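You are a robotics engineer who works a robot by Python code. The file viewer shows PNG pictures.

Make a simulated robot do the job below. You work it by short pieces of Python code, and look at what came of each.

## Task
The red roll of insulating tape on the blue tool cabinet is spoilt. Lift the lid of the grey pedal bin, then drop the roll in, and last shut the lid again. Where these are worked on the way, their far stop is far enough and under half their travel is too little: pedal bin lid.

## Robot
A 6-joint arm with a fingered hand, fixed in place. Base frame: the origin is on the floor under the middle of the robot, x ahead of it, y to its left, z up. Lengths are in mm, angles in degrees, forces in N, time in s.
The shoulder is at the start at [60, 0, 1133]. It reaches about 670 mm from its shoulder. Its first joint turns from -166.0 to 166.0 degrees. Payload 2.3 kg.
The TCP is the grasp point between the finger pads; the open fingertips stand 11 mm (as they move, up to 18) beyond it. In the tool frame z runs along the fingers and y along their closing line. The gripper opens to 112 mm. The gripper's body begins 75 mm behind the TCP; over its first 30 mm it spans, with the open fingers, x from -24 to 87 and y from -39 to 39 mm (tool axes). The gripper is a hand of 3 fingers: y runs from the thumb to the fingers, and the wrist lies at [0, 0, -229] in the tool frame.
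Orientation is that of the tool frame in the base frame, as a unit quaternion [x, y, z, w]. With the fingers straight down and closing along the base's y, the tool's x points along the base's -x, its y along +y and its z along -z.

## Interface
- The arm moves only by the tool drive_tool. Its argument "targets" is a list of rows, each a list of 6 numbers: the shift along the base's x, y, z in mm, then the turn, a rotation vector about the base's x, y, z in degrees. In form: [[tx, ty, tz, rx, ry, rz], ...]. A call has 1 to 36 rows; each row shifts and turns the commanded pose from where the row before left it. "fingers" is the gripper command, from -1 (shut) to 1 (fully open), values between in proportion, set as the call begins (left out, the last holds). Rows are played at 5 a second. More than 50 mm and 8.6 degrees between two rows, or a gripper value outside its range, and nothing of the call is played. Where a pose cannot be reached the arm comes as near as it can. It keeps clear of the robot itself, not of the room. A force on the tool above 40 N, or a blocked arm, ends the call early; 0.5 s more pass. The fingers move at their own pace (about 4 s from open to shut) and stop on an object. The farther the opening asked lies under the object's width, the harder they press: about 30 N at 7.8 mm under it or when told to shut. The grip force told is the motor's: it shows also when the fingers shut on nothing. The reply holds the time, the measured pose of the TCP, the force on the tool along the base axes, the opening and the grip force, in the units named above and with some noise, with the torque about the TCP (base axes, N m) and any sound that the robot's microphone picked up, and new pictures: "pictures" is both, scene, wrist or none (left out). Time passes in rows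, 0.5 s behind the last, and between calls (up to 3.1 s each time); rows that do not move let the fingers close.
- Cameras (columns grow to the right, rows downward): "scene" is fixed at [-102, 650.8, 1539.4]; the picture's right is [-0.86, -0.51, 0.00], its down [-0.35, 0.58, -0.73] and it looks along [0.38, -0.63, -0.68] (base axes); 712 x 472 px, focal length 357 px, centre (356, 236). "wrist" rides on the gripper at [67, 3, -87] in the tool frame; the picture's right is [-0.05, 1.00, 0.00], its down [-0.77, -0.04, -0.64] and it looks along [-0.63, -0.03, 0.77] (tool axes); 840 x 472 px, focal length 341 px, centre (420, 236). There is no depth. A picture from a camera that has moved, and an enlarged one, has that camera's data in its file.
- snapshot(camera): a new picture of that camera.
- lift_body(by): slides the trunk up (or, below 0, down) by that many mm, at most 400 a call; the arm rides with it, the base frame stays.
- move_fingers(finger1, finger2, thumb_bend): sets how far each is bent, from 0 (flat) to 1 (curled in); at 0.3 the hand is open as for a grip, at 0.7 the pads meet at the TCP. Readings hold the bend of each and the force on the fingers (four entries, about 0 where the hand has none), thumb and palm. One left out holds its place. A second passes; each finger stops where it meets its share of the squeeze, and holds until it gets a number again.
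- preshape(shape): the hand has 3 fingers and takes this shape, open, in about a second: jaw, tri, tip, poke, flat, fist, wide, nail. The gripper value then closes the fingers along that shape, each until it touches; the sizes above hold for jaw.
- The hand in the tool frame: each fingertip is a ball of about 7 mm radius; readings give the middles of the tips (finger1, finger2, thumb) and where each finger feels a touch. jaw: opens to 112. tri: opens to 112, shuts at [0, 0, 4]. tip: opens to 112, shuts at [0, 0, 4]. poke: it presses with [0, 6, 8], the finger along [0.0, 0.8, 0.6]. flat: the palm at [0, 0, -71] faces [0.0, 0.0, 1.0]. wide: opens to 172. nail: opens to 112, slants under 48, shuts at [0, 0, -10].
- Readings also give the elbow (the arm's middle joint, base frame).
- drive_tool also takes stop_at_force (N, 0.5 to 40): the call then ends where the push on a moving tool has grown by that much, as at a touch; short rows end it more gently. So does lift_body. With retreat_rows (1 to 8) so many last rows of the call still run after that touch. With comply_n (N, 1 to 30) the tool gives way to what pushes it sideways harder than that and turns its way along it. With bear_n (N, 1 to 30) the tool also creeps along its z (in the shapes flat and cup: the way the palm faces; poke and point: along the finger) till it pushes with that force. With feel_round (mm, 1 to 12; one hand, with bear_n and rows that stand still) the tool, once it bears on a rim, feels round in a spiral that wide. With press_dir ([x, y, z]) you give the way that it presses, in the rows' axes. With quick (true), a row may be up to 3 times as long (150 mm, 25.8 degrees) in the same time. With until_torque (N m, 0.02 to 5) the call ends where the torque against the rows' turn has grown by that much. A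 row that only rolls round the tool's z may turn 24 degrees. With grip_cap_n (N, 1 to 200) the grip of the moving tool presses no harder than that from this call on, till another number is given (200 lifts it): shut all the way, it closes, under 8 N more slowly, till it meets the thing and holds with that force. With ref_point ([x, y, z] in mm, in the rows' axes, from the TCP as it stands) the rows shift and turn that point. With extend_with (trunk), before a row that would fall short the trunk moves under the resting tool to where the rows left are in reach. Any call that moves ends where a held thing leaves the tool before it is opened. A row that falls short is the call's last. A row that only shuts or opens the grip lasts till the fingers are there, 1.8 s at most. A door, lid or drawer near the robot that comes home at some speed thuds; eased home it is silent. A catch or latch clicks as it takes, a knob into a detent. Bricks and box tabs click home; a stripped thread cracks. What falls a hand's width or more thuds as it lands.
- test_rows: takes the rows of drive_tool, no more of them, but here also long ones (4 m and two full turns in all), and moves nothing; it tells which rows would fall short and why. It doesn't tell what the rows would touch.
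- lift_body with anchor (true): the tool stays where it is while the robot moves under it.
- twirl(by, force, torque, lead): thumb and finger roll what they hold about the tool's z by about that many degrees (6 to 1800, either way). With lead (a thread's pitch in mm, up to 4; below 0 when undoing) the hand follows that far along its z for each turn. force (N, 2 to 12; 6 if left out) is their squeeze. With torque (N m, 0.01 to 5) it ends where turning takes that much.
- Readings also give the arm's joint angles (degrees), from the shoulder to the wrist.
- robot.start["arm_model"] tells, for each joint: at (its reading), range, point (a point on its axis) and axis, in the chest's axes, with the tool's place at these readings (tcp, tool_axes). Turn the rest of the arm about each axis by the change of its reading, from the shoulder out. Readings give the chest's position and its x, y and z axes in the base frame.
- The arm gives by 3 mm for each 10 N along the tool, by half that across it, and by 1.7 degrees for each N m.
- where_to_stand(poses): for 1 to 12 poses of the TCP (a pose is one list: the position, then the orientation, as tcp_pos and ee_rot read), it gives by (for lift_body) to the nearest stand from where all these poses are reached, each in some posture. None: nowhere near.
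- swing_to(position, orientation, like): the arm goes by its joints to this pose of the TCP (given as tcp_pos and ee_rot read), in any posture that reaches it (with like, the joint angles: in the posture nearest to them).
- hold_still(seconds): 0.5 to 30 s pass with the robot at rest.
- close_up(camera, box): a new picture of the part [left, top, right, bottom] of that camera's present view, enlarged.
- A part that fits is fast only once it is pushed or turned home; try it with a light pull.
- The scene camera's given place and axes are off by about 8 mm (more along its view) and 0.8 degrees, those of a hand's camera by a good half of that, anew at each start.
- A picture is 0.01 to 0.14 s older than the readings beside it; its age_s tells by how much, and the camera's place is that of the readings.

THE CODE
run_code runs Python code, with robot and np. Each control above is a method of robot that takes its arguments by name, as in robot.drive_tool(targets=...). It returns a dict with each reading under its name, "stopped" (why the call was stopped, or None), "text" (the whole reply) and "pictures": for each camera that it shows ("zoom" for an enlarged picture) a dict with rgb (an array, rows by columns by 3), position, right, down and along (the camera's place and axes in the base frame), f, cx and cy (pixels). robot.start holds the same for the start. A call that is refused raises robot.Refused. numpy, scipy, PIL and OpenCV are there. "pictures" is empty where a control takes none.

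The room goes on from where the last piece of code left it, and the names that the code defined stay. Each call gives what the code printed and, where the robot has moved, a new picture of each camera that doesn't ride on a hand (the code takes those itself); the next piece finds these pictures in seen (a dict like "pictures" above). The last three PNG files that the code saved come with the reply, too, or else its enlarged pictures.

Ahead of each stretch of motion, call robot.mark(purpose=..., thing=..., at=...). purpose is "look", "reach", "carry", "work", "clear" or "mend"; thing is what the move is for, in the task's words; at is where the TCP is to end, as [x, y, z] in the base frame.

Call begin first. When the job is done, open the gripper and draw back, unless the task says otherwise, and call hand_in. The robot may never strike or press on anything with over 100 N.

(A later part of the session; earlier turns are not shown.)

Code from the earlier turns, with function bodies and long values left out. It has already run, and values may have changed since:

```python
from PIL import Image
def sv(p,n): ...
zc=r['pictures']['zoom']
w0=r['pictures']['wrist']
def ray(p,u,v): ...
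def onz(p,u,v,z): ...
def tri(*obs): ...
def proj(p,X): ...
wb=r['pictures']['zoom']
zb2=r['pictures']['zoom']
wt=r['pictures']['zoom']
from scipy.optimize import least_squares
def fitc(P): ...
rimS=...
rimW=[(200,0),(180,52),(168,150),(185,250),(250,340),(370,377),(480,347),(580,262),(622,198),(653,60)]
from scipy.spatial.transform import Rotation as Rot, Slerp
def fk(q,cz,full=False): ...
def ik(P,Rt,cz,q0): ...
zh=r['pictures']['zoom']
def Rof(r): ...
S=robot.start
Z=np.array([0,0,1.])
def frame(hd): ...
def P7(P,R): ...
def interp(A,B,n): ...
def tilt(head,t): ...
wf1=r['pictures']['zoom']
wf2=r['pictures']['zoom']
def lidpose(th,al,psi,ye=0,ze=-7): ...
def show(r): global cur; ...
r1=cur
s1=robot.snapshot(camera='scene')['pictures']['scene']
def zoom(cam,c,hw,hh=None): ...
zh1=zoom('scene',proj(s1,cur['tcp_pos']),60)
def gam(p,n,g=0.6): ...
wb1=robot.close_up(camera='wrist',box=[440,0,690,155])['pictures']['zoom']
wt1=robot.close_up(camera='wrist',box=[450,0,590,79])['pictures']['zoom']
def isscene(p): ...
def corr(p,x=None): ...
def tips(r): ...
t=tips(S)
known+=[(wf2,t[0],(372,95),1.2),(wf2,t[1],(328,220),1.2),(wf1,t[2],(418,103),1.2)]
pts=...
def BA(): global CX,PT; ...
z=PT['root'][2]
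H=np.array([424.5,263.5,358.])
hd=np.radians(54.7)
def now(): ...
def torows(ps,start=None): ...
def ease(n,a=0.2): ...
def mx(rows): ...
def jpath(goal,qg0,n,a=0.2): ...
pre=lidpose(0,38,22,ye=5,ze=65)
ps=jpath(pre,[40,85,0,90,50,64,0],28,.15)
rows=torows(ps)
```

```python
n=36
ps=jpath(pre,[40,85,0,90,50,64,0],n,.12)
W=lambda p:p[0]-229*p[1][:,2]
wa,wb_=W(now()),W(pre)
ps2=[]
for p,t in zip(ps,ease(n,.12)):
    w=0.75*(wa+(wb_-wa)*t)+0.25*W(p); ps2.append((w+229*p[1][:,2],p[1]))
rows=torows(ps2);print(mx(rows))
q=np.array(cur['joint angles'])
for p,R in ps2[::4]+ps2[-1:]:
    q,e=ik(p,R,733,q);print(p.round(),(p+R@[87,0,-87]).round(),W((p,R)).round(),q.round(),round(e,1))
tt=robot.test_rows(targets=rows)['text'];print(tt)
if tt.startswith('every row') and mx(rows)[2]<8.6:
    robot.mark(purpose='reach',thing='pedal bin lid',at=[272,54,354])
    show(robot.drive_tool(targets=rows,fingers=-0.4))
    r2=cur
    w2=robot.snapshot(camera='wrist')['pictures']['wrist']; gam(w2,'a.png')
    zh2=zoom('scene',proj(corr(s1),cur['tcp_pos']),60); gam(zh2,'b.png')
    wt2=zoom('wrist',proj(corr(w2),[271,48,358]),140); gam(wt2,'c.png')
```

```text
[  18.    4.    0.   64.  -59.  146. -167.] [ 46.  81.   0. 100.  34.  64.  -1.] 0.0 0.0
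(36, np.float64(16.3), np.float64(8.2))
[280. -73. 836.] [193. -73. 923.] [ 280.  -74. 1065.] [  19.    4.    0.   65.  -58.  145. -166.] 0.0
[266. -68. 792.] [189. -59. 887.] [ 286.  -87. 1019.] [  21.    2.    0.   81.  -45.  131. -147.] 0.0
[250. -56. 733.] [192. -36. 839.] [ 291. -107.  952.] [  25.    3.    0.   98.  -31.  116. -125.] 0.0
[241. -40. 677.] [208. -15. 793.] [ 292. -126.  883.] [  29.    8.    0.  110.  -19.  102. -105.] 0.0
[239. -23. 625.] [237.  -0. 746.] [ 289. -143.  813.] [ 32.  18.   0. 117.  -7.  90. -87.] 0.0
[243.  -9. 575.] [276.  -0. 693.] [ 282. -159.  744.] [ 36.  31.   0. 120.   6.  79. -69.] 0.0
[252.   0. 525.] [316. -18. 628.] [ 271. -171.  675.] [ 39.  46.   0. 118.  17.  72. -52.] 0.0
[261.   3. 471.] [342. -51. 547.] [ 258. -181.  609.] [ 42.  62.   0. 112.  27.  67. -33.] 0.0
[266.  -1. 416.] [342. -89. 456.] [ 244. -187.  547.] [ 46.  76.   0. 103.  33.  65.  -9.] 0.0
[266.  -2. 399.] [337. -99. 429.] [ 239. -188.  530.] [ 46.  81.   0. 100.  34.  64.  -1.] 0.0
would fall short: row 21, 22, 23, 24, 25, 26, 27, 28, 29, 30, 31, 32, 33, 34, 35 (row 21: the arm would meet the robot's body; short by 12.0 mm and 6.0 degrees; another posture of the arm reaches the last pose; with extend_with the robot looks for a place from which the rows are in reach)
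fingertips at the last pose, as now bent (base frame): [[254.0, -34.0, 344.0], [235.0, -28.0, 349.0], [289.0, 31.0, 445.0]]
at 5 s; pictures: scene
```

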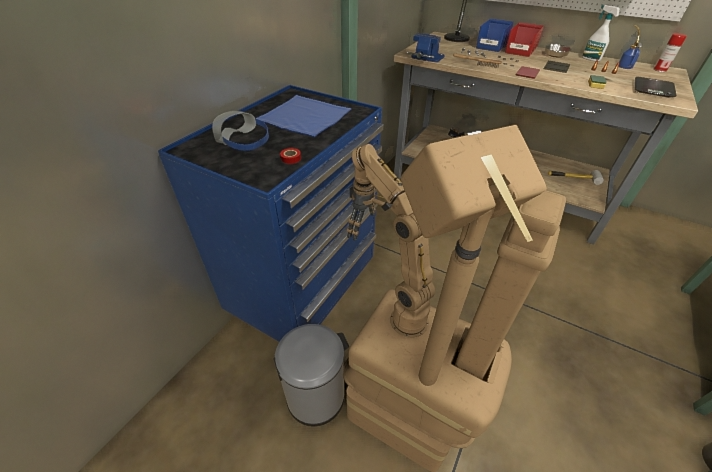

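```python
ps2=[]
for p,t in zip(ps,ease(n,.12)):
    w=0.38*(wa+(wb_-wa)*t)+0.62*W(p); ps2.append((w+229*p[1][:,2],p[1]))
rows=torows(ps2);print(mx(rows),max(W(p)[0] for p in ps2))
tt=robot.test_rows(targets=rows)['text'];print(tt)
if tt.startswith('every row') and mx(rows)[2]<8.6:
    robot.mark(purpose='reach',thing='pedal bin lid',at=[272,54,354])
    show(robot.drive_tool(targets=rows,fingers=-0.4))
    r2=cur
    w2=robot.snapshot(camera='wrist')['pictures']['wrist']; gam(w2,'a.png')
    zh2=zoom('scene',proj(corr(s1),cur['tcp_pos']),60); gam(zh2,'b.png')
    wt2=zoom('wrist',proj(corr(w2),[271,48,358]),140); gam(wt2,'c.png')
```

```text
(36, np.float64(14.8), np.float64(8.2)) 332.36557656379296
every row is in reach
fingertips at the last pose, as now bent (base frame): [[254.0, -34.0, 344.0], [235.0, -28.0, 349.0], [289.0, 31.0, 445.0]]
{'stopped': None, 't': 12.7, 'tcp_pos': [265.2, -3.0, 398.8], 'ee_rot': [0.867, -0.189, -0.033, -0.461], 'ft_force': [-0.2, -0.4, 0.1], 'wrist_torque': [-0.02, 0.0, 0.04], 'grip_width': 34.6, 'grasp_force': 0.1, 'finger forces': [0.0, 0.0, 0.1, 0.0, 0.0, 0.0], 'joint angles': [46.4, 80.7, 0.0, 99.2, 34.1, 64.5, -0.9], 'chest position': [0.8, 0.2, 733.9]}
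at 13 s; pictures: scene, a.png, b.png, c.png
```

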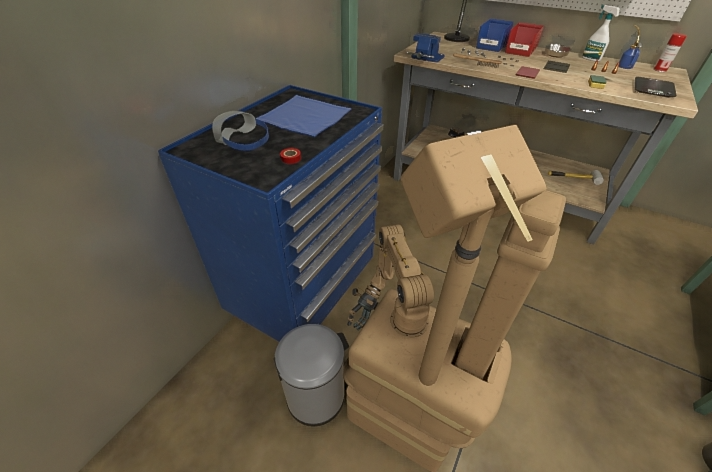

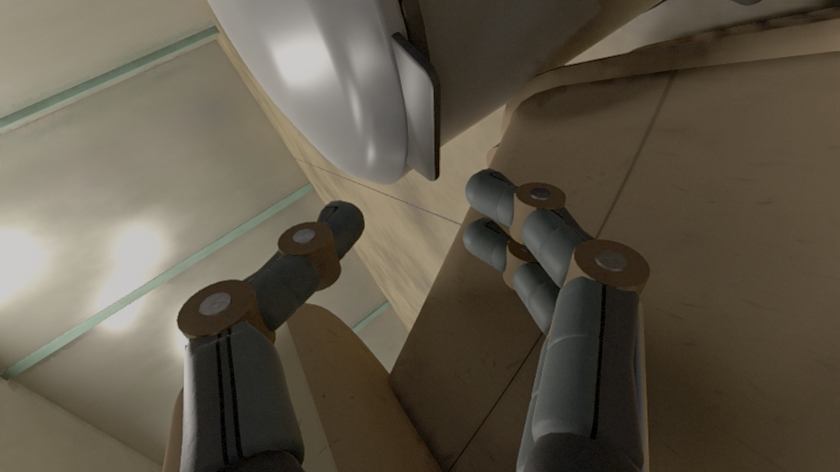

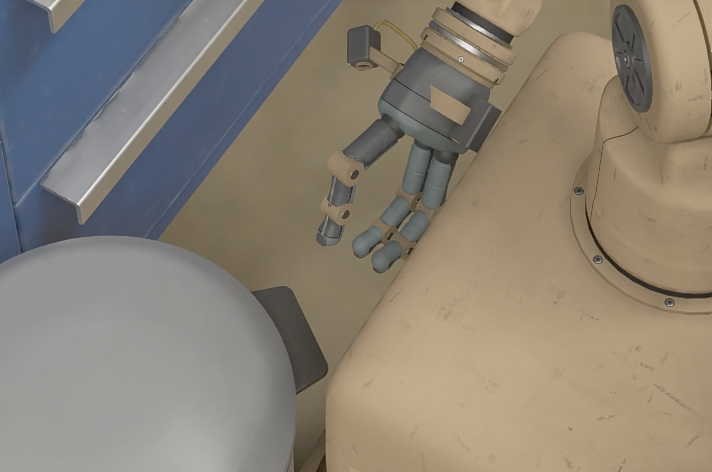

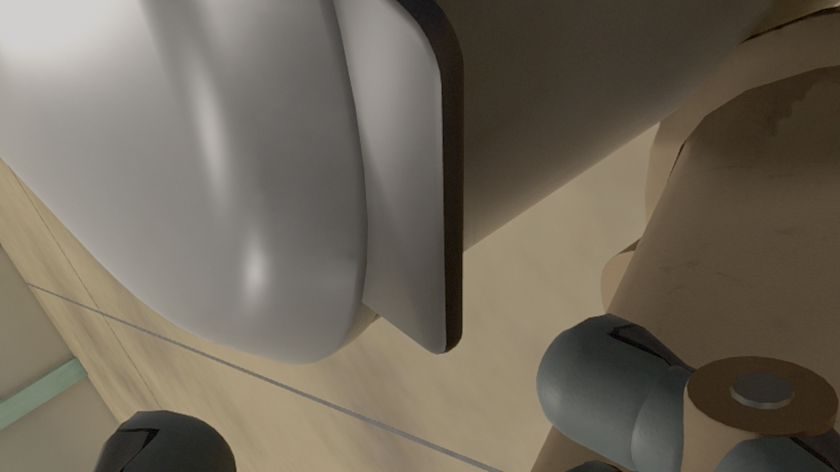

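```python
pts['root'].append((w2,393,35)); pts['tc'].append((wt2,430,45))
pts['tc2']=[(zb2,557,188),(wt2,441,350)]; pts['root2']=[(zb2,527,209),(wt2,362,302)]
for X,uv in zip(tips(r2),[(362,247),(381,262),(328,235)]): known.append((zh2,X,uv,1.2))
for X,uv in zip(tips(r2),[(487,191),(482,238),(343,221)]): known.append((w2,X,uv,1.2))
BA()
z=PT['root'][2]
print(fitc([onz(corr(zb2),*q,z) for q in rimS]),fitc([onz(corr(wb),*q,z) for q in rimW]))
print(cur['fingertips'])
n_,h_=frame(hd)
zt_=(PT['tc'][2]+PT['tc2'][2])/2
def loc(X): d=np.asarray(X)-H; return np.array([d@n_,d@h_,d[2]]).round(1)
for k in ('ha','hb','root','root2','tc','tc2'): print(k,loc(PT[k]))
print([loc(onz(corr(wt2),*q,zt_)) for q in [(441,90),(443,200),(445,335),(367,210),(358,120)]])
R=Rof(cur);P=np.array(cur['tcp_pos'])
def intool(p,u,v,x):
    o,d=ray(corr(p),u,v);o=R.T@(o-P);d=R.T@d;return (o+d*(x-o[0])/d[0]).round(1)
print(intool(w2,540,193,19),intool(w2,611,261,19),intool(w2,304,236,9),intool(w2,216,304,9))
```

```text
[ 13.11  -2.61 -13.47   0.     0.64  -0.32   1.53   0.04   0.17   0.41
   0.15  -0.16] 12.663572128492143
tape [ 562.  -105.8  979.4] [1.7, 0.6]
FL [489.2  89.8 967.1] [2.7, 1.1]
FR [ 484.8 -567.3  976.7] [0.5, 0.2]
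BL [936.8  94.5 970.1] [1.0, 0.5]
ha [448.4 241.5 362.2] [0.4, 1.0, 0.6]
hb [394.1 279.1 362.4] [0.2, 0.8, 0.4]
root [316.3  42.6 356.1] [2.5, 0.4, 1.3, 0.2]
tc [298.   27.  356.9] [1.0, 0.8, 0.7, 0.1]
hand [452.6  43.2 351.7] [0.3, 1.2, 0.6]
tc2 [246.1  63.4 355.7] [0.8, 0.1]
root2 [254.3  85.7 356.6] [0.8, 0.1]
[1.0, 1.2, 1.1, 1.3, 1.2, 1.7, 0.3, 0.7, 0.4, 0.0, 0.3, 2.1, 0.9, 0.7, 1.1]
(array([353. , 160.7]), np.float64(125.7), np.float64(1.22)) (array([353.1, 162.1]), np.float64(125.1), np.float64(0.66))
[[9.5, 23.4, 4.5], [-10.1, 22.5, 4.1], [0.3, -23.4, 2.7]]
ha [ -4.2 -32.2   4.2]
hb [-4.8 33.8  4.4]
root [-242.8  -39.4   -1.9]
root2 [-243.5   36.1   -1.4]
tc [-266.1  -33.4   -1.1]
tc2 [-266.4   30.    -2.3]
[array([-267.6,  -27.1,   -1.7]), array([-267.9,   -7.9,   -1.7]), array([-268.2,   23.4,   -1.7]), array([-247.6,    9. ,   -1.7]), array([-247.5,   -9.7,   -1.7])]
[ 19.   32.6 -12.5] [ 19.   39.6 -38.1] [  9.  -30.4 -14.2] [  9.  -44.1 -37.5]
at 13 s; pictures: none, as the robot has not moved
```

```python
C=np.array([353,161.5])
sil=[(wt2,345,340),(wt2,325,357),(wt2,295,364),(wt2,250,356),(wt2,200,335),(wt2,150,308),(wt2,100,268),(wt2,50,217),(wt2,0,158),(w2,245,62),(w2,220,22)]
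rr=np.arange(126,60,-5.);prof=np.full(len(rr),999.)
for p,u,v in sil:
    o,d=ray(corr(p),u,v);X=o+np.outer(np.arange(80,450,.2),d);r_=np.linalg.norm(X[:,:2]-C,axis=1)
    for i,a in enumerate(rr):
        m=r_<=a
        if m.any(): prof[i]=min(prof[i],X[m,2].min())
print(np.c_[rr,prof.round(1)])
wq=robot.close_up(camera='wrist',box=[330,0,510,101])['pictures']['zoom']; gam(wq,'a.png',.45)
```

```text
[[126.  341.2]
 [121.  360.7]
 [116.  365.6]
 [111.  368.5]
 [106.  372.6]
 [101.  374.8]
 [ 96.  377. ]
 [ 91.  378.7]
 [ 86.  379.9]
 [ 81.  381.1]
 [ 76.  382. ]
 [ 71.  383.1]
 [ 66.  384.2]
 [ 61.  385.5]]
at 13 s; pictures: a.png
```

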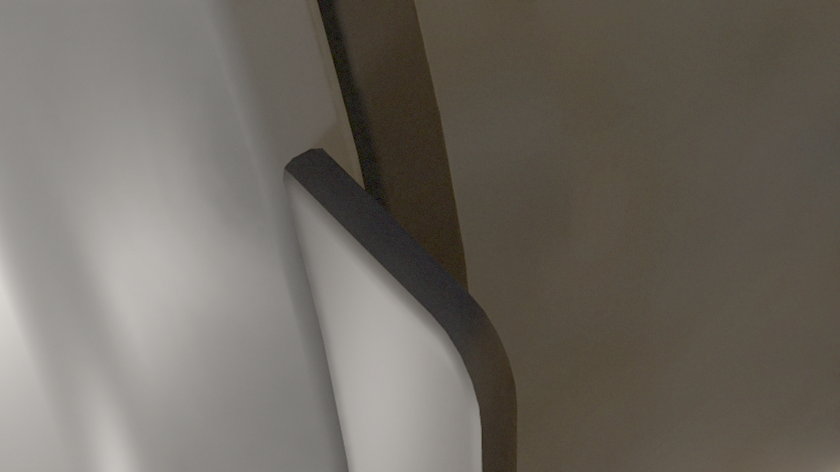

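```python
H=np.array([422.3,259.5,359.]); n_,h_=frame(hd)
def lidR(al,psi): return lidpose(0,al,psi)[1]
def hook(th,al,psi,yf,sf=-252.8,zf=None):
    R=lidR(al,psi)
    if zf is None: zf=-13.7-10*np.sin(np.radians(psi))*abs(np.sin(np.radians(al-th)))
    t=np.radians(th)
    a=np.cos(t)*n_-np.sin(t)*Z; b=np.sin(t)*n_+np.cos(t)*Z
    return H+sf*a+zf*b-R@[0,yf,4.8],R
def bez(Ps,t):
    Ps=[np.array(p,float) for p in Ps]
    while len(Ps)>1: Ps=[a+(b-a)*t for a,b in zip(Ps,Ps[1:])]
    return Ps[0]
def bpath(A,mid,B,n,a=.25):
    sl=Slerp([0,1],Rot.from_matrix([A[1],B[1]]))
    ts=np.linspace(0,1,201);X=np.array([bez([A[0]]+mid+[B[0]],t) for t in ts]);s=np.r_[0,np.cumsum(np.linalg.norm(np.diff(X,axis=0),axis=1))];s/=s[-1]
    return [(bez([A[0]]+mid+[B[0]],np.interp(t,s,ts)),sl(min(t,1)).as_matrix()) for t in ease(n,a)]
g=hook(0,38,22,32,zf=-20.5)
ps=bpath(now(),[g[0]-42*n_-3*Z],g,10)
arc=[hook(th,38+17*th/50,22-14*th/50,32) for th in np.linspace(0,50,12)]+[hook(th,55+7*(th-50)/50,8-8*(th-50)/50,12) for th in np.linspace(55,100,10)]
print(robot.test_rows(targets=torows(ps+arc))['text'])
rows=torows(ps);tt=robot.test_rows(targets=rows)['text'];print(mx(rows),tt)
if tt.startswith('every row'):
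    robot.mark(purpose='reach',thing='pedal bin lid',at=g[0].round().tolist())
    show(robot.drive_tool(targets=rows,fingers=-0.09))
    r3=cur;print(g[0],cur['fingertips'],[loc(t) for t in tips(cur)])
    w3=robot.snapshot(camera='wrist')['pictures']['wrist']; gam(w3,'a.png')
    zh3=zoom('scene',proj(corr(s1),cur['tcp_pos']),60); gam(zh3,'b.png')
```

```text
every row is in reach
fingertips at the last pose, as now bent (base frame): [[443.0, 269.0, 605.0], [427.0, 281.0, 605.0], [459.0, 309.0, 628.0]]
(10, np.float64(10.7), np.float64(0.0)) every row is in reach
fingertips at the last pose, as now bent (base frame): [[289.0, 53.0, 343.0], [271.0, 59.0, 348.0], [297.0, 79.0, 383.0]]
{'stopped': None, 't': 15.0, 'tcp_pos': [287.7, 64.0, 365.8], 'ee_rot': [0.867, -0.189, -0.034, -0.459], 'ft_force': [0.1, -0.2, -0.8], 'wrist_torque': [0.04, -0.01, 0.0], 'grip_width': 51.1, 'grasp_force': 0.1, 'finger forces': [0.0, 0.1, 0.0, 0.0, 0.1, 0.0], 'joint angles': [31.0, 88.3, 0.0, 98.1, 54.7, 61.7, -7.5], 'chest position': [0.9, 0.4, 733.9]}
[287.04300584  65.35801039 366.45633474] [[10.1, 32.2, 4.0], [-10.1, 31.8, 3.8], [0.5, -32.9, 3.4]] [array([-251.5,  -11. ,  -23.1]), array([-257.3,    7.7,  -18. ]), array([-214.3,   -2.3,   30.5])]
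at 15 s; pictures: scene, a.png, b.png
```

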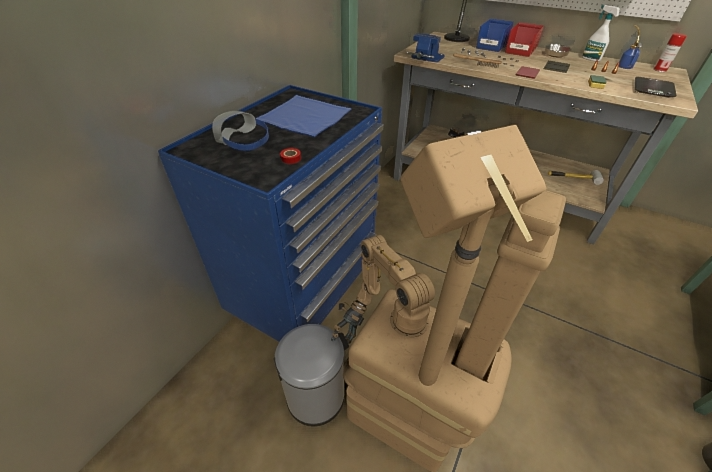

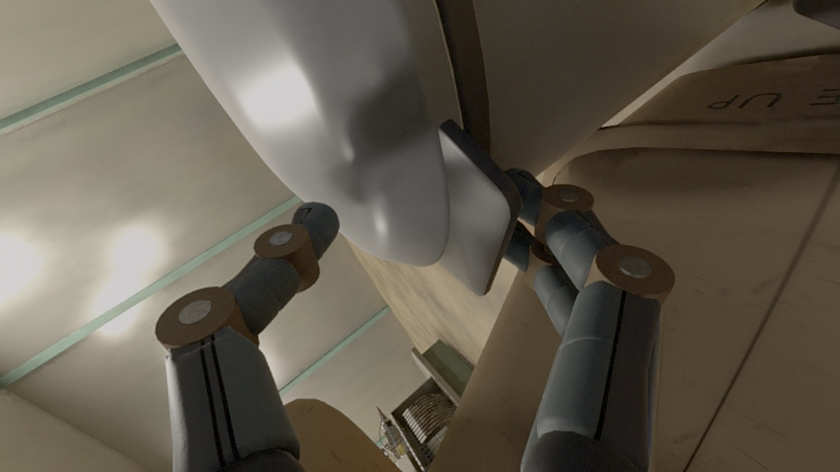

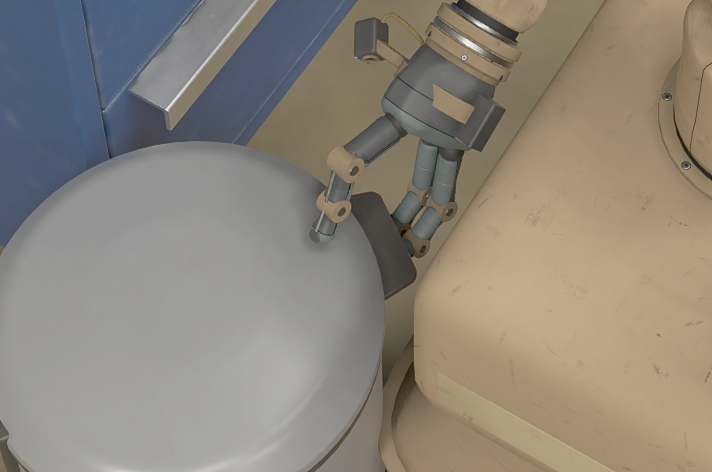

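```python
ps=[]
for t in ease(18,.2):
    th=-1+51*t; u=max(th,0)/50
    ps.append(hook(th,38+17*u,22-14*u,32,sf=-252.8+2.8*min(1,max(th,0)/6)))
rows=torows(ps);tt=robot.test_rows(targets=rows)['text'];print(mx(rows),tt)
if tt.startswith('every row'):
    robot.mark(purpose='work',thing='pedal bin lid',at=hook(95,61,0,12)[0].round().tolist())
    show(robot.drive_tool(targets=rows))
    r4=cur;print(ps[-1][0],cur['text'])
    w4=robot.snapshot(camera='wrist')['pictures']['wrist']; gam(w4,'a.png')
    zh4=zoom('scene',[320,335],90); gam(zh4,'b.png')
```

```text
(18, np.float64(15.3), np.float64(1.5)) every row is in reach
fingertips at the last pose, as now bent (base frame): [[332.0, 115.0, 541.0], [315.0, 125.0, 543.0], [354.0, 162.0, 580.0]]
{'stopped': None, 't': 18.9, 'tcp_pos': [336.7, 138.1, 563.2], 'ee_rot': [0.913, -0.263, 0.03, -0.309], 'ft_force': [0.5, -0.8, -0.3], 'wrist_torque': [-0.03, 0.02, -0.02], 'grip_width': 51.5, 'grasp_force': 0.1, 'finger forces': [0.1, 0.5, 0.0, 0.0, 0.0, 0.0], 'joint angles': [-3.2, 23.7, 0.0, 133.6, 71.3, 38.2, 41.1], 'chest position': [0.8, 0.7, 733.9]}
[337.43892403 138.49035685 563.8750626 ] t: 18.9
tcp_pos: [336.7, 138.1, 563.2]
ee_rot: [0.913, -0.263, 0.03, -0.309]
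ft_force: [0.5, -0.8, -0.3]
wrist_torque: [-0.03, 0.02, -0.02]
grip_width: 51.5
grasp_force: 0.1
shape: jaw
bend: [0.52, 0.52, 0.51]
finger forces: [0.1, 0.5, 0.0, 0.0, 0.0, 0.0]
fingertips: [[10.1, 32.2, 4.0], [-10.1, 31.8, 3.8], [0.5, -32.9, 3.4]]
touch: [-, [-10.1, 25.8, 4.2], -]
joint angles: [-3.2, 23.7, 0.0, 133.6, 71.3, 38.2, 41.1]
elbow: [179.4, 10.8, 931.6]
joints allow a turn about the tool's z of: [130.0, -210.0]
trunk travel left (down, up): [-88.0, 502.0]
chest position: [0.8, 0.7, 733.9]
chest axes: [[1.0, 0.0, 0.0005], [0.0, 1.0, -0.0012], [-0.0005, 0.0012, 1.0]]
at 19 s; pictures: scene, a.png, b.png
```

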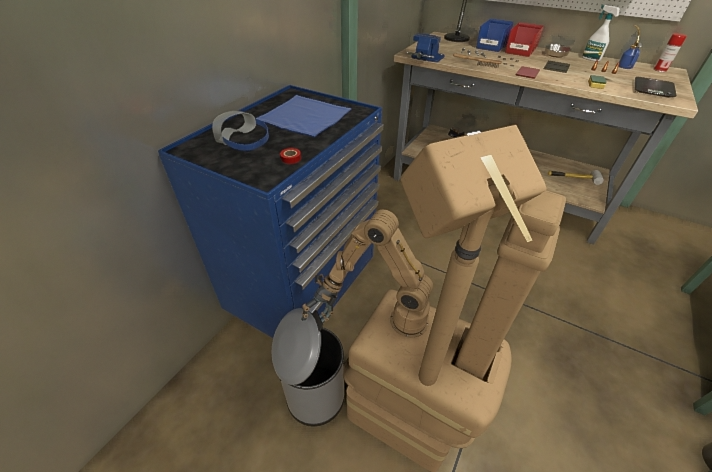

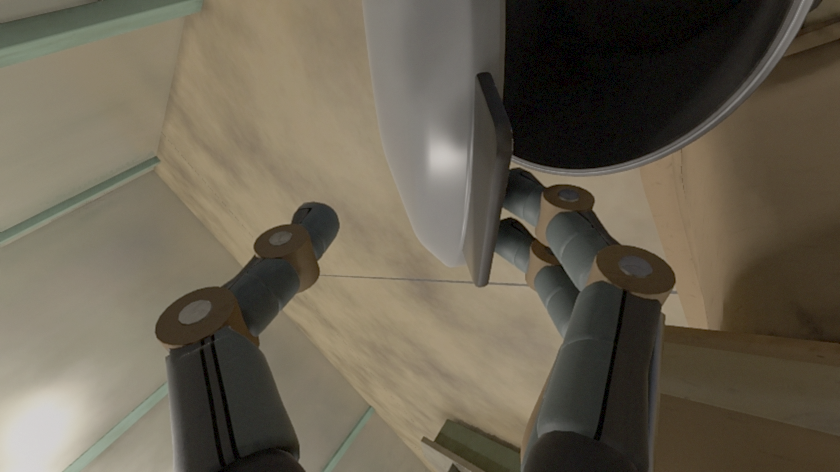

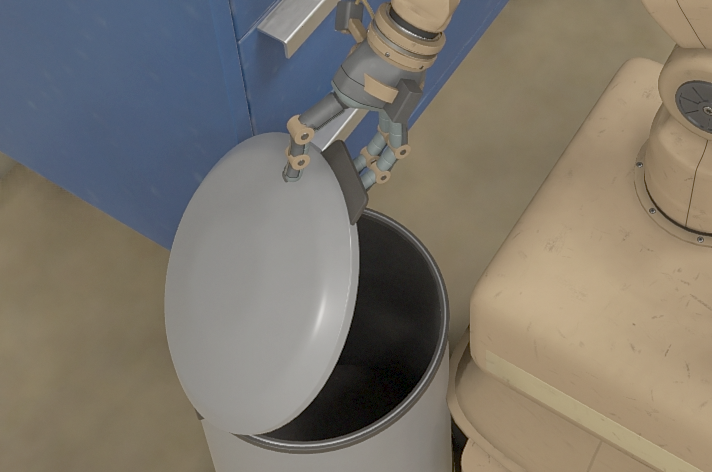

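```python
from PIL import ImageDraw
def lidpt(X,th): return H+Rot.from_rotvec(h_*np.radians(th)).apply(np.asarray(X)-H)
def overlay(p,th,name,g=.6):
    im=Image.fromarray((255*(p['rgb']/255.)**g).astype('uint8'));d=ImageDraw.Draw(im);c=corr(p)
    def dot(X,col):
        u,v=proj(c,X);d.ellipse([u-1.5,v-1.5,u+1.5,v+1.5],fill=col)
    for k in ('root','root2','tc','tc2'): dot(lidpt(PT[k],th),'red')
    for a in np.linspace(0,2*np.pi,48):
        dot(lidpt([C[0]+125*np.cos(a),C[1]+125*np.sin(a),350],th),'yellow')
        dot([C[0]+122*np.cos(a),C[1]+122*np.sin(a),350],'cyan')
    im.save(name)
overlay(w4,50,'a.png');overlay(zh4,50,'b.png')
X=tri((corr(w4),477,286),(corr(zh4),365,207));print(X,lidpt(PT['tc2'],50))
```

```text
(array([298.1, 144.2, 549.8]), [1.0, 1.0]) [298.68811761 137.66245793 557.43166564]
at 19 s; pictures: a.png, b.png
```

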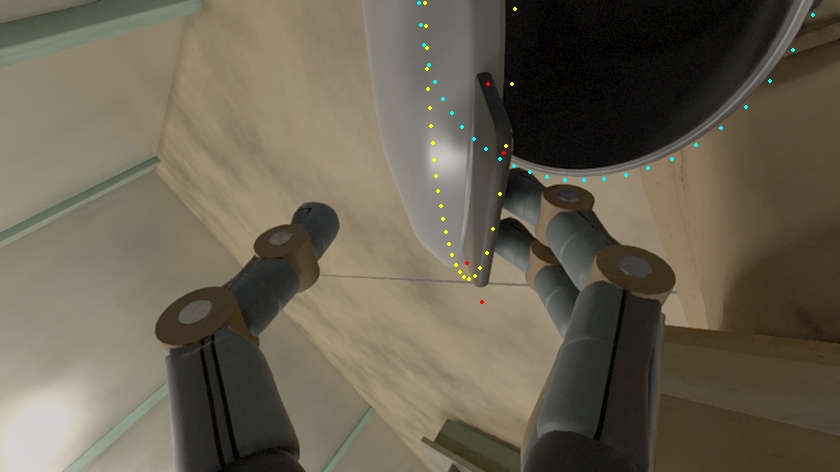

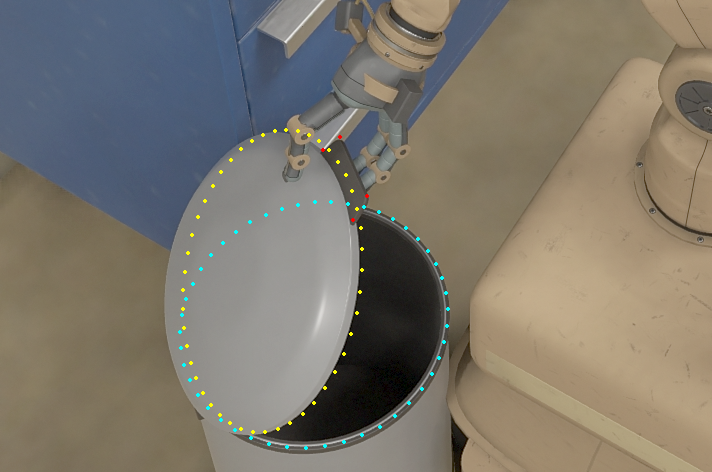

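```python
wz4=robot.close_up(camera='wrist',box=[280,55,720,302])['pictures']['zoom']; gam(wz4,'a.png',.45)
sz4=zoom('scene',[319,318],35); gam(sz4,'b.png',.45)
sz5=zoom('scene',[285,378],25); gam(sz5,'c.png',.45)
```

```text
at 19 s; pictures: a.png, b.png, c.png
```

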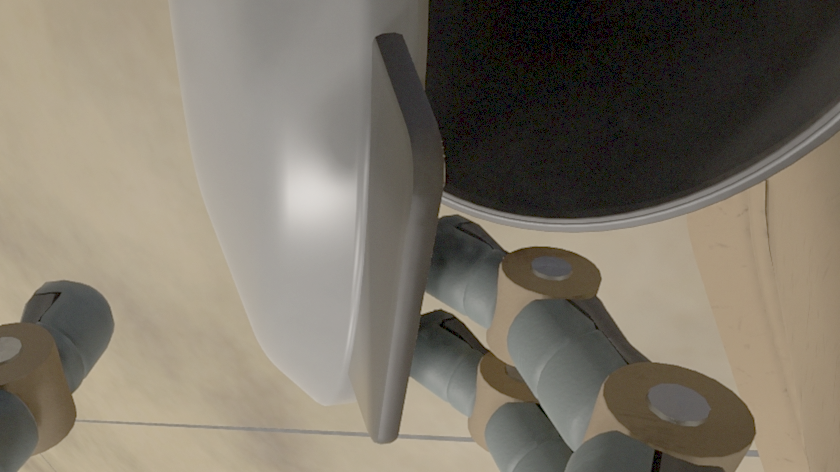

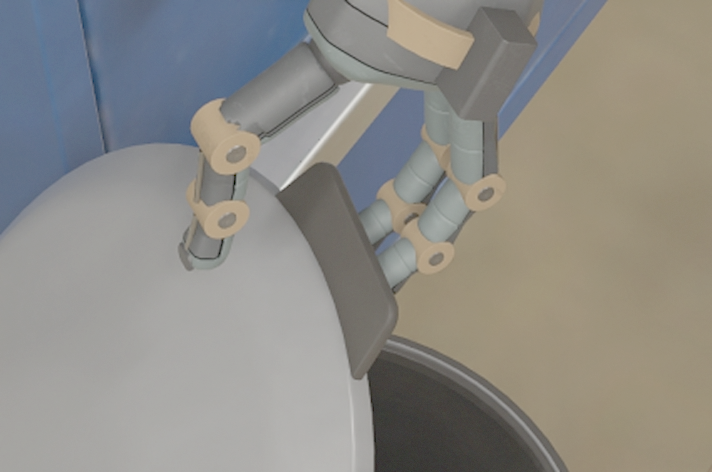

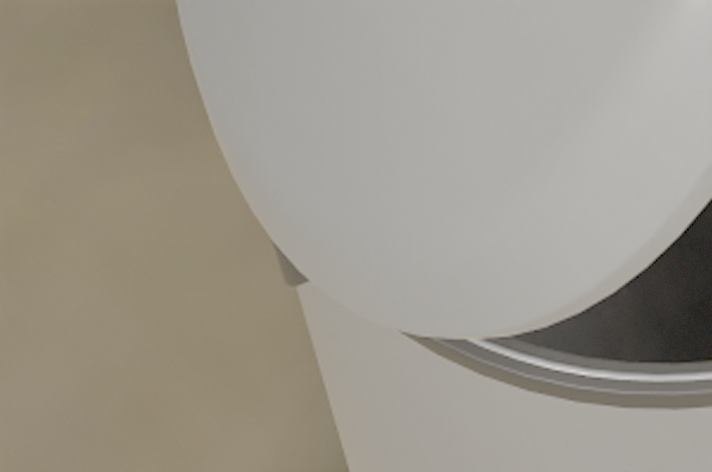

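```python
def lloc(X,th): return loc(lidpt(X,-th))
for k,a,b in (('root',(375,39),(278,194)),('tc',(412,150),(326,164)),('tc2',(373,440),(391,312)),('root2',(350,372),(354,377))):
    X,e=tri((corr(wz4),*a),(corr(sz4),*b));print(k,lloc(X,50),loc(PT[k]),e)
print([lloc(t,50) for t in tips(cur)])
print(proj(corr(sz4),np.array(tips(cur))),proj(corr(wz4),np.array(tips(cur))))
```

```text
root [-234.9  -39.1   -1.6] [-238.3  -38.8   -2.9] [1.4, 1.4]
tc [-256.4  -33.5   -3.2] [-261.6  -32.9   -2.1] [2.3, 2.3]
tc2 [-256.6   29.7   -3.4] [-261.8   30.5   -3.3] [2.0, 2.0]
root2 [-232.8   36.2   -3. ] [-238.9   36.6   -2.4] [1.6, 1.6]
[array([-249.1,  -10.1,  -15. ]), array([-252.1,    9.9,  -14.5]), array([-245.9,    0. ,   50. ])]
[[357.00489331 236.82736628]
 [381.67329439 277.87127871]
 [206.78495247 244.76649842]] [[466.44522893 259.89026865]
 [447.78354621 357.000369  ]
 [ 77.25023044 324.3908136 ]]
at 19 s; pictures: none, as the robot has not moved
```

```python
H=H+2*n_-7*Z
def hook(th,al,psi,yf,sf=-252.5,zf=None):
    R=lidR(al,psi)
    if zf is None: zf=-6.7-10*np.sin(np.radians(psi))*abs(np.sin(np.radians(al-th)))
    t=np.radians(th)
    a=np.cos(t)*n_-np.sin(t)*Z; b=np.sin(t)*n_+np.cos(t)*Z
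    return H+sf*a+zf*b-R@[0,yf,4.2],R
print([lloc(t,50) for t in tips(cur)])
N=10;ps=[]
for i,t in enumerate(ease(N,.2)):
    ps.append(hook(50+21*t,55+8*t,8-6*t,32-19.5*min(1,(i+1)/8),sf=-257+4.5*min(1,2*t)))
def alf(th): return np.interp(th,[71,85,100,110],[63,66,62,56])
more=[hook(th,alf(th),0,12.5) for th in np.linspace(73,110,14)]
print(robot.test_rows(targets=torows(ps+more))['text'])
rows=torows(ps);tt=robot.test_rows(targets=rows)['text'];print(mx(rows),tt)
if tt.startswith('every row'):
    show(robot.drive_tool(targets=rows,fingers=-0.8,grip_cap_n=10))
    r5=cur;print(ps[-1][0],cur['fingertips'],cur.get('touch'),[lloc(t,71) for t in tips(cur)])
    w5=robot.snapshot(camera='wrist')['pictures']['wrist']; overlay(w5,71,'a.png')
    zh5=zoom('scene',[310,335],90); overlay(zh5,71,'b.png')
```

```text
[array([-255.7,  -10.1,  -12. ]), array([-258.7,    9.9,  -11.6]), array([-252.5,    0. ,   53. ])]
every row is in reach
fingertips at the last pose, as now bent (base frame): [[469.0, 308.0, 582.0], [453.0, 320.0, 582.0], [492.0, 357.0, 619.0]]
(10, np.float64(9.1), np.float64(1.2)) every row is in reach
fingertips at the last pose, as now bent (base frame): [[371.0, 170.0, 580.0], [354.0, 181.0, 581.0], [396.0, 222.0, 611.0]]
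{'stopped': None, 't': 21.5, 'tcp_pos': [377.7, 198.4, 600.0], 'ee_rot': [0.927, -0.294, 0.055, -0.228], 'ft_force': [-1.0, -0.5, 0.3], 'wrist_torque': [-0.02, -0.01, 0.02], 'grip_width': 10.2, 'grasp_force': 2.6, 'finger forces': [2.1, 0.0, 0.0, 0.0, 1.9, 0.0], 'joint angles': [-21.9, 22.7, 0.0, 112.6, 28.9, 31.7, 108.5], 'chest position': [0.7, 1.0, 734.0]}
[377.71952344 196.28307761 597.96114961] [[10.1, 11.6, 4.0], [-9.7, 12.9, 2.5], [-0.1, -5.8, 1.3]] [[9.4, 5.6, 3.5], None, [0.9, -0.5, 1.2]] [array([-253.8,   -8.8,   -3.6]), array([-255.8,   10.9,   -5.1]), array([-259.3,    1.2,   13.3])]
at 22 s; pictures: scene, a.png, b.png
```

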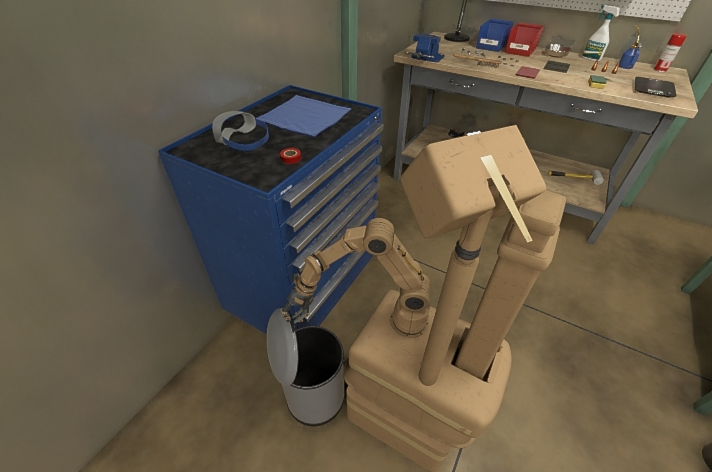

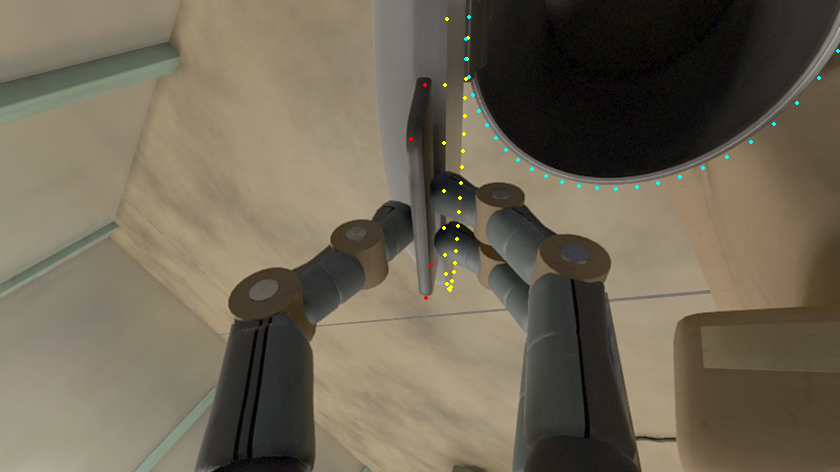

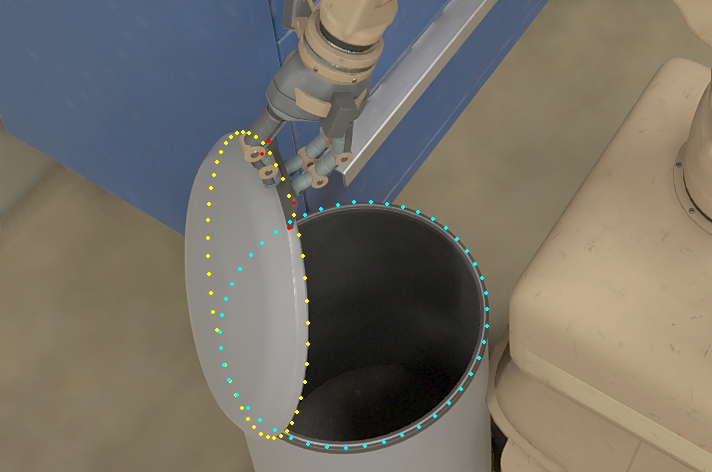

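```python
N=10;ps=[]
for i,t in enumerate(np.linspace(0,1,N+1)[1:]):
    th=71.5+17.5*t
    ps.append(hook(th,63+5*min(1,2*t),2-2*t,12,sf=-254.8+3*min(1,1.5*t)))
more=[hook(th,np.interp(th,[89,100,110],[68,63,57]),0,12.) for th in np.linspace(91,110,10)]
print(robot.test_rows(targets=torows(ps+more))['text'])
q=cur['joint angles']
for p in (ps+more)[::3]:
    q,e=ik(*p,734,q);print(q.round(),round(e,1))
rows=torows(ps);tt=robot.test_rows(targets=rows)['text'];print(mx(rows),tt)
if tt.startswith('every row'):
    show(robot.drive_tool(targets=rows,stop_at_force=2.2))
    r6=cur;print(ps[-1][0],cur['fingertips'],cur.get('touch'),[lloc(t,89) for t in tips(cur)])
    w6=robot.snapshot(camera='wrist')['pictures']['wrist']; overlay(w6,89,'a.png')
    zh6=zoom('scene',[310,355],110); overlay(zh6,89,'b.png')
```

```text
every row is in reach
fingertips at the last pose, as now bent (base frame): [[479.0, 320.0, 591.0], [461.0, 330.0, 591.0], [478.0, 336.0, 603.0]]
[-23.  24.   0. 109.  23.  33. 114.] 0.0
[-27.  29.   0.  98.  10.  40. 127.] 0.0
[-29.  33.   0.  89.   4.  45. 132.] 0.0
[-31.  38.   0.  80.  -0.  50. 136.] 0.0
[-32.  42.   0.  72.   1.  50. 136.] 0.0
[-33.  48.   0.  65.   2.  49. 137.] 0.0
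[-34.  53.   0.  58.   5.  46. 137.] 0.0
(10, np.float64(7.9), np.float64(1.1)) every row is in reach
fingertips at the last pose, as now bent (base frame): [[426.0, 246.0, 603.0], [409.0, 255.0, 603.0], [427.0, 263.0, 612.0]]
{'stopped': 'stopped in row 4: the held thing left the tool; the commanded pose is now the measured one', 't': 23.1, 'tcp_pos': [396.2, 219.6, 607.1], 'ee_rot': [0.935, -0.295, 0.05, -0.193], 'ft_force': [-0.4, 0.1, -0.5], 'wrist_torque': [0.01, 0.01, 0.01], 'grip_width': 11.7, 'grasp_force': 0.1, 'finger forces': [0.1, 0.2, 0.0, 0.1, 0.0, 0.0], 'joint angles': [-26.3, 28.3, 0.0, 98.7, 10.6, 40.7, 125.5], 'chest position': [0.9, 1.1, 733.9]}
[422.56544645 259.87490346 612.03416983] [[9.3, 13.2, 4.3], [-9.7, 13.3, 4.2], [0.4, -13.4, 3.6]] None [array([-246.8,  -11. ,  -55.7]), array([-247.3,    8. ,  -56. ]), array([-257.6,   -2.1,  -31.4])]
at 23 s; pictures: scene, a.png, b.png
```

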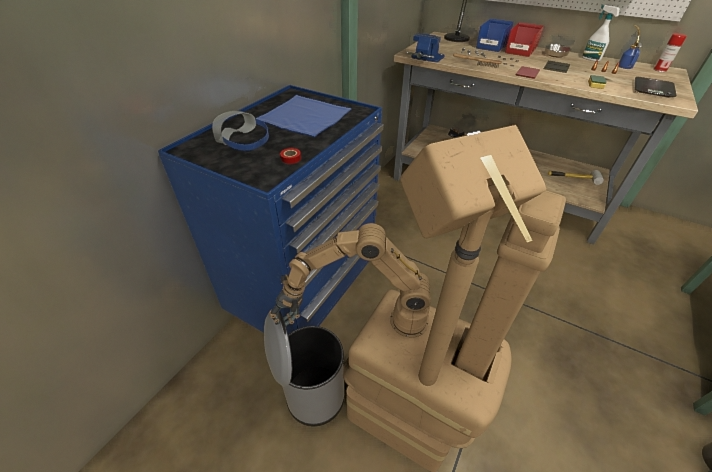

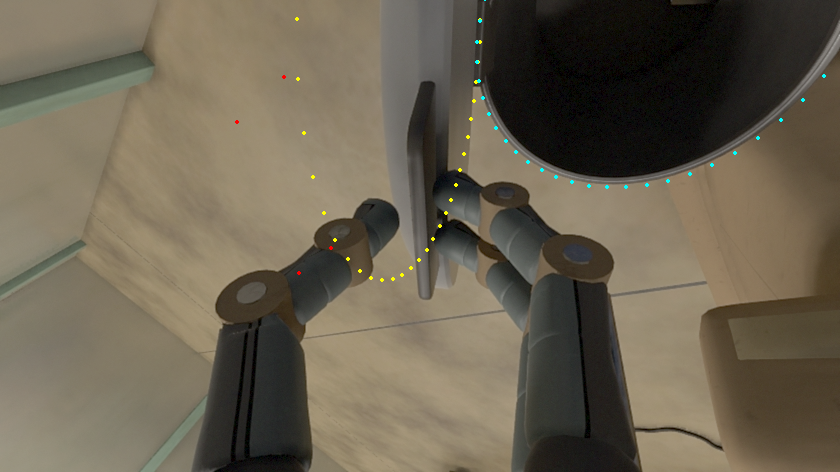

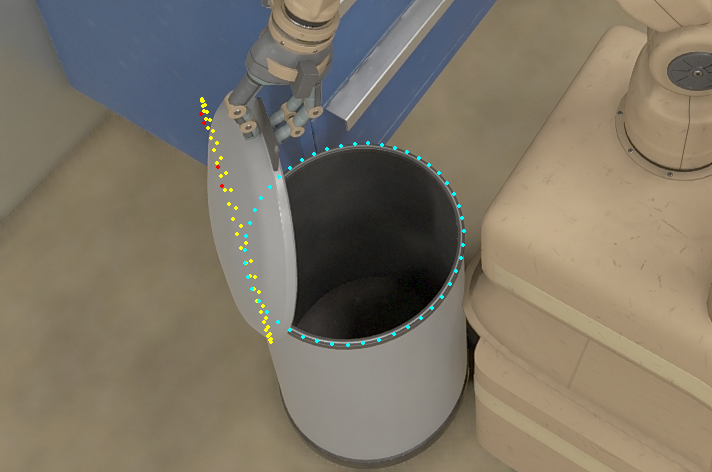

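```python
def thnow():
    m=(tips(cur)[0]+tips(cur)[1])/2;d=loc(m);r=np.hypot(d[0],d[2])
    return np.degrees(np.arctan2(d[2],-d[0])+np.arcsin(6.3/r)),r
t0,r0=thnow();print(t0,r0)
N=16;ps=[]
for i,t in enumerate(np.linspace(0,1,N+1)[1:]):
    th=t0+(95-t0)*t
    ps.append(hook(th,np.interp(th,[78,85,95],[67,70,68]),0,13.3,sf=-252))
rows=torows(ps);tt=robot.test_rows(targets=rows)['text'];print(mx(rows),tt)
if tt.startswith('every row'):
    show(robot.drive_tool(targets=rows,stop_at_force=2.2))
    r7=cur;th=thnow()[0];print(thnow(),cur['fingertips'],cur.get('touch'),cur.get('sound'))
    w7=robot.snapshot(camera='wrist')['pictures']['wrist']; overlay(w7,th,'a.png')
    zh7=zoom('scene',[310,355],110); overlay(zh7,th,'b.png')
```

```text
77.6745025009413 253.25883992469048
(16, np.float64(4.9), np.float64(1.3)) every row is in reach
fingertips at the last pose, as now bent (base frame): [[439.0, 268.0, 603.0], [423.0, 279.0, 603.0], [445.0, 293.0, 613.0]]
{'stopped': None, 't': 26.8, 'tcp_pos': [438.3, 283.3, 611.4], 'ee_rot': [0.935, -0.298, 0.056, -0.184], 'ft_force': [-0.1, 0.2, 1.3], 'wrist_torque': [-0.01, 0.0, -0.01], 'grip_width': 11.0, 'grasp_force': 0.0, 'finger forces': [0.6, 0.0, 0.0, 0.0, 0.0, 0.0], 'joint angles': [-32.7, 45.0, 0.0, 66.6, -3.9, 56.5, 137.1], 'chest position': [-0.6, 0.7, 733.7]}
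(np.float64(95.15285929610936), np.float64(251.42891639586725)) [[9.4, 12.3, 3.7], [-9.7, 13.3, 4.2], [0.4, -13.4, 3.6]] [[6.6, 11.4, 12.5], None, None] None
at 27 s; pictures: scene, a.png, b.png
```

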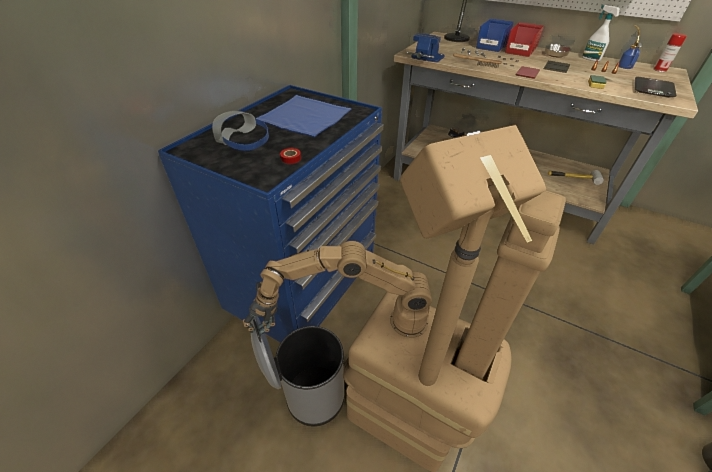

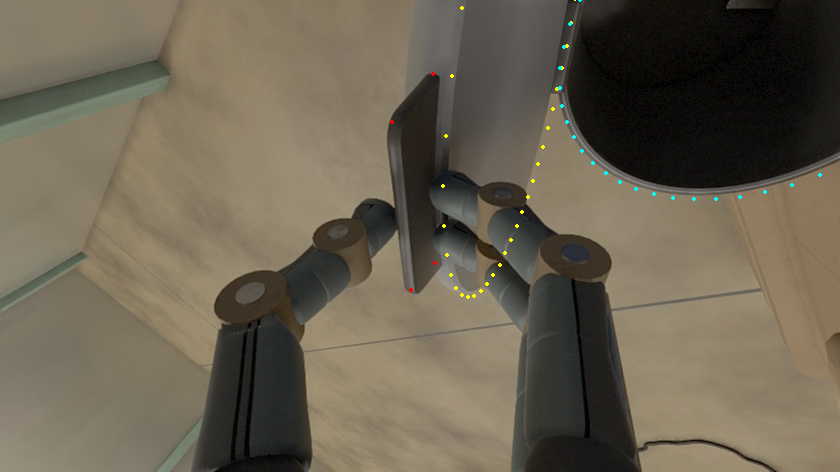

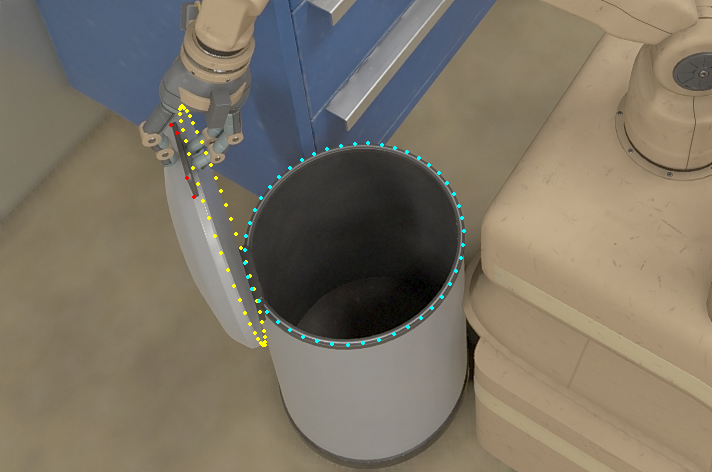

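```python
t0,r0=thnow()
N=14;ps=[]
for i,t in enumerate(np.linspace(0,1,N+1)[1:]):
    th=t0+(106-t0)*t
    ps.append(hook(th,np.interp(th,[95,106],[68,65]),0,13.3,sf=-253.5))
rows=torows(ps);tt=robot.test_rows(targets=rows)['text'];print(mx(rows),tt,ik(*ps[-1],734,cur['joint angles']))
if tt.startswith('every row'):
    show(robot.drive_tool(targets=rows,stop_at_force=1.6))
    r8=cur;th=thnow()[0];print(thnow(),cur['text'])
    w8=robot.snapshot(camera='wrist')['pictures']['wrist']; overlay(w8,th,'a.png')
    zh8=zoom('scene',[310,355],110); overlay(zh8,th,'b.png')
```

```text
(14, np.float64(4.3), np.float64(0.3)) every row is in reach
fingertips at the last pose, as now bent (base frame): [[468.0, 307.0, 599.0], [451.0, 317.0, 599.0], [473.0, 331.0, 609.0]] (array([-34.74232977,  59.40343179,   0.        ,  41.48899369,
        -7.85953997,  65.47435184, 138.29209041]), np.float64(3.1710501030111937e-13))
{'stopped': "stopped in row 3: the force on the tool changed by as much as was asked; the commanded pose now lies on the row's line, as far along as the tool got", 't': 27.8, 'tcp_pos': [438.7, 284.5, 614.7], 'ee_rot': [0.936, -0.298, 0.06, -0.179], 'ft_force': [-1.0, -0.6, -0.7], 'wrist_torque': [0.01, 0.0, -0.02], 'grip_width': 10.7, 'grasp_force': 0.0, 'finger forces': [0.4, 0.8, 0.0, 0.0, 0.0, 0.1], 'joint angles': [-33.1, 45.7, 0.0, 64.5, -5.5, 58.1, 137.7], 'chest position': [-0.7, 0.6, 733.7]}
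(np.float64(95.36974814048956), np.float64(254.10332544065614)) t: 27.8
tcp_pos: [438.7, 284.5, 614.7]
ee_rot: [0.936, -0.298, 0.06, -0.179]
ft_force: [-1.0, -0.6, -0.7]
wrist_torque: [0.01, 0.0, -0.02]
grip_width: 10.7
grasp_force: 0.0
shape: jaw
bend: [0.65, 0.65, 0.66]
finger forces: [0.4, 0.8, 0.0, 0.0, 0.0, 0.1]
fingertips: [[9.3, 13.0, 4.7], [-10.5, 13.2, 4.7], [0.4, -13.4, 3.6]]
touch: [[8.8, 7.7, 7.4], [-10.2, 8.5, 6.6], -]
joint angles: [-33.1, 45.7, 0.0, 64.5, -5.5, 58.1, 137.7]
elbow: [217.2, 99.5, 871.4]
joints allow a turn about the tool's z of: [30.0, -310.0]
trunk travel left (down, up): [-88.0, 502.0]
chest position: [-0.7, 0.6, 733.7]
chest axes: [[1.0, 0.0, 0.0004], [0.0, 1.0, -0.0017], [-0.0004, 0.0017, 1.0]]
stopped in row 3: the force on the tool changed by as much as was asked; the commanded pose now lies on the row's line, as far along as the tool got
at 28 s; pictures: scene, a.png, b.png
```

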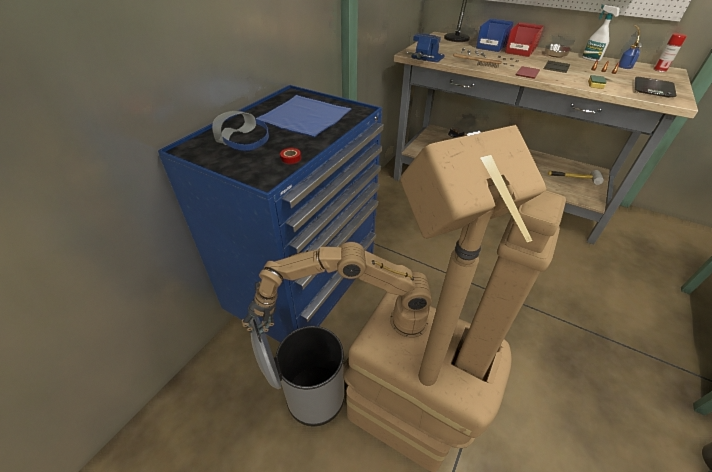

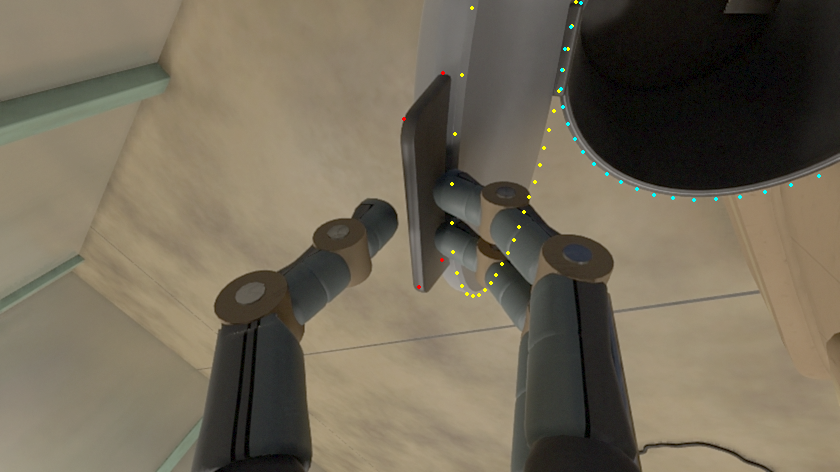

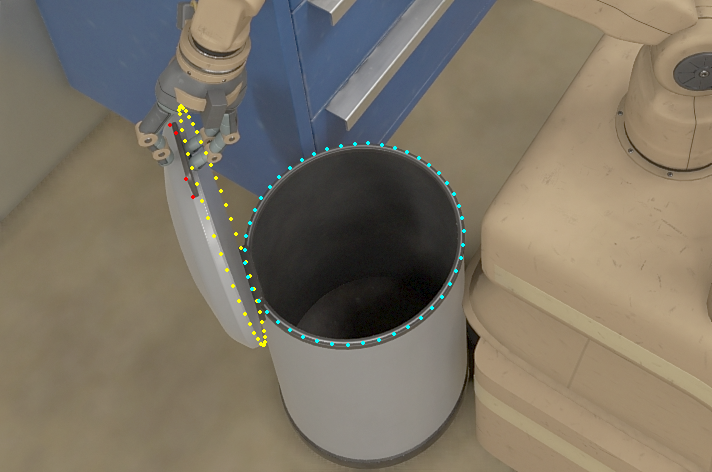

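```python
robot.mark(purpose='clear',thing='pedal bin lid',at=[439,285,1015])
show(robot.lift_body(by=400))
r9=cur;print(cur.get('sound'))
w9=robot.snapshot(camera='wrist')['pictures']['wrist']; overlay(w9,95,'a.png')
zh9=zoom('scene',[310,355],110); overlay(zh9,95,'b.png')
zt9=zoom('scene',[291,157],30); gam(zt9,'c.png',.8)
```

```text
{'stopped': None, 't': 33.1, 'tcp_pos': [440.1, 285.1, 1014.4], 'ee_rot': [0.935, -0.299, 0.06, -0.183], 'ft_force': [0.1, 0.0, 0.2], 'wrist_torque': [0.01, 0.0, 0.0], 'grip_width': 10.8, 'grasp_force': 0.1, 'finger forces': [0.0, 0.0, 0.1, 0.0, 0.0, 0.0], 'joint angles': [-32.9, 45.4, 0.0, 65.2, -4.7, 57.3, 137.5], 'chest position': [-1.0, 2.9, 1134.0]}
None
at 33 s; pictures: scene, a.png, b.png, c.png
```

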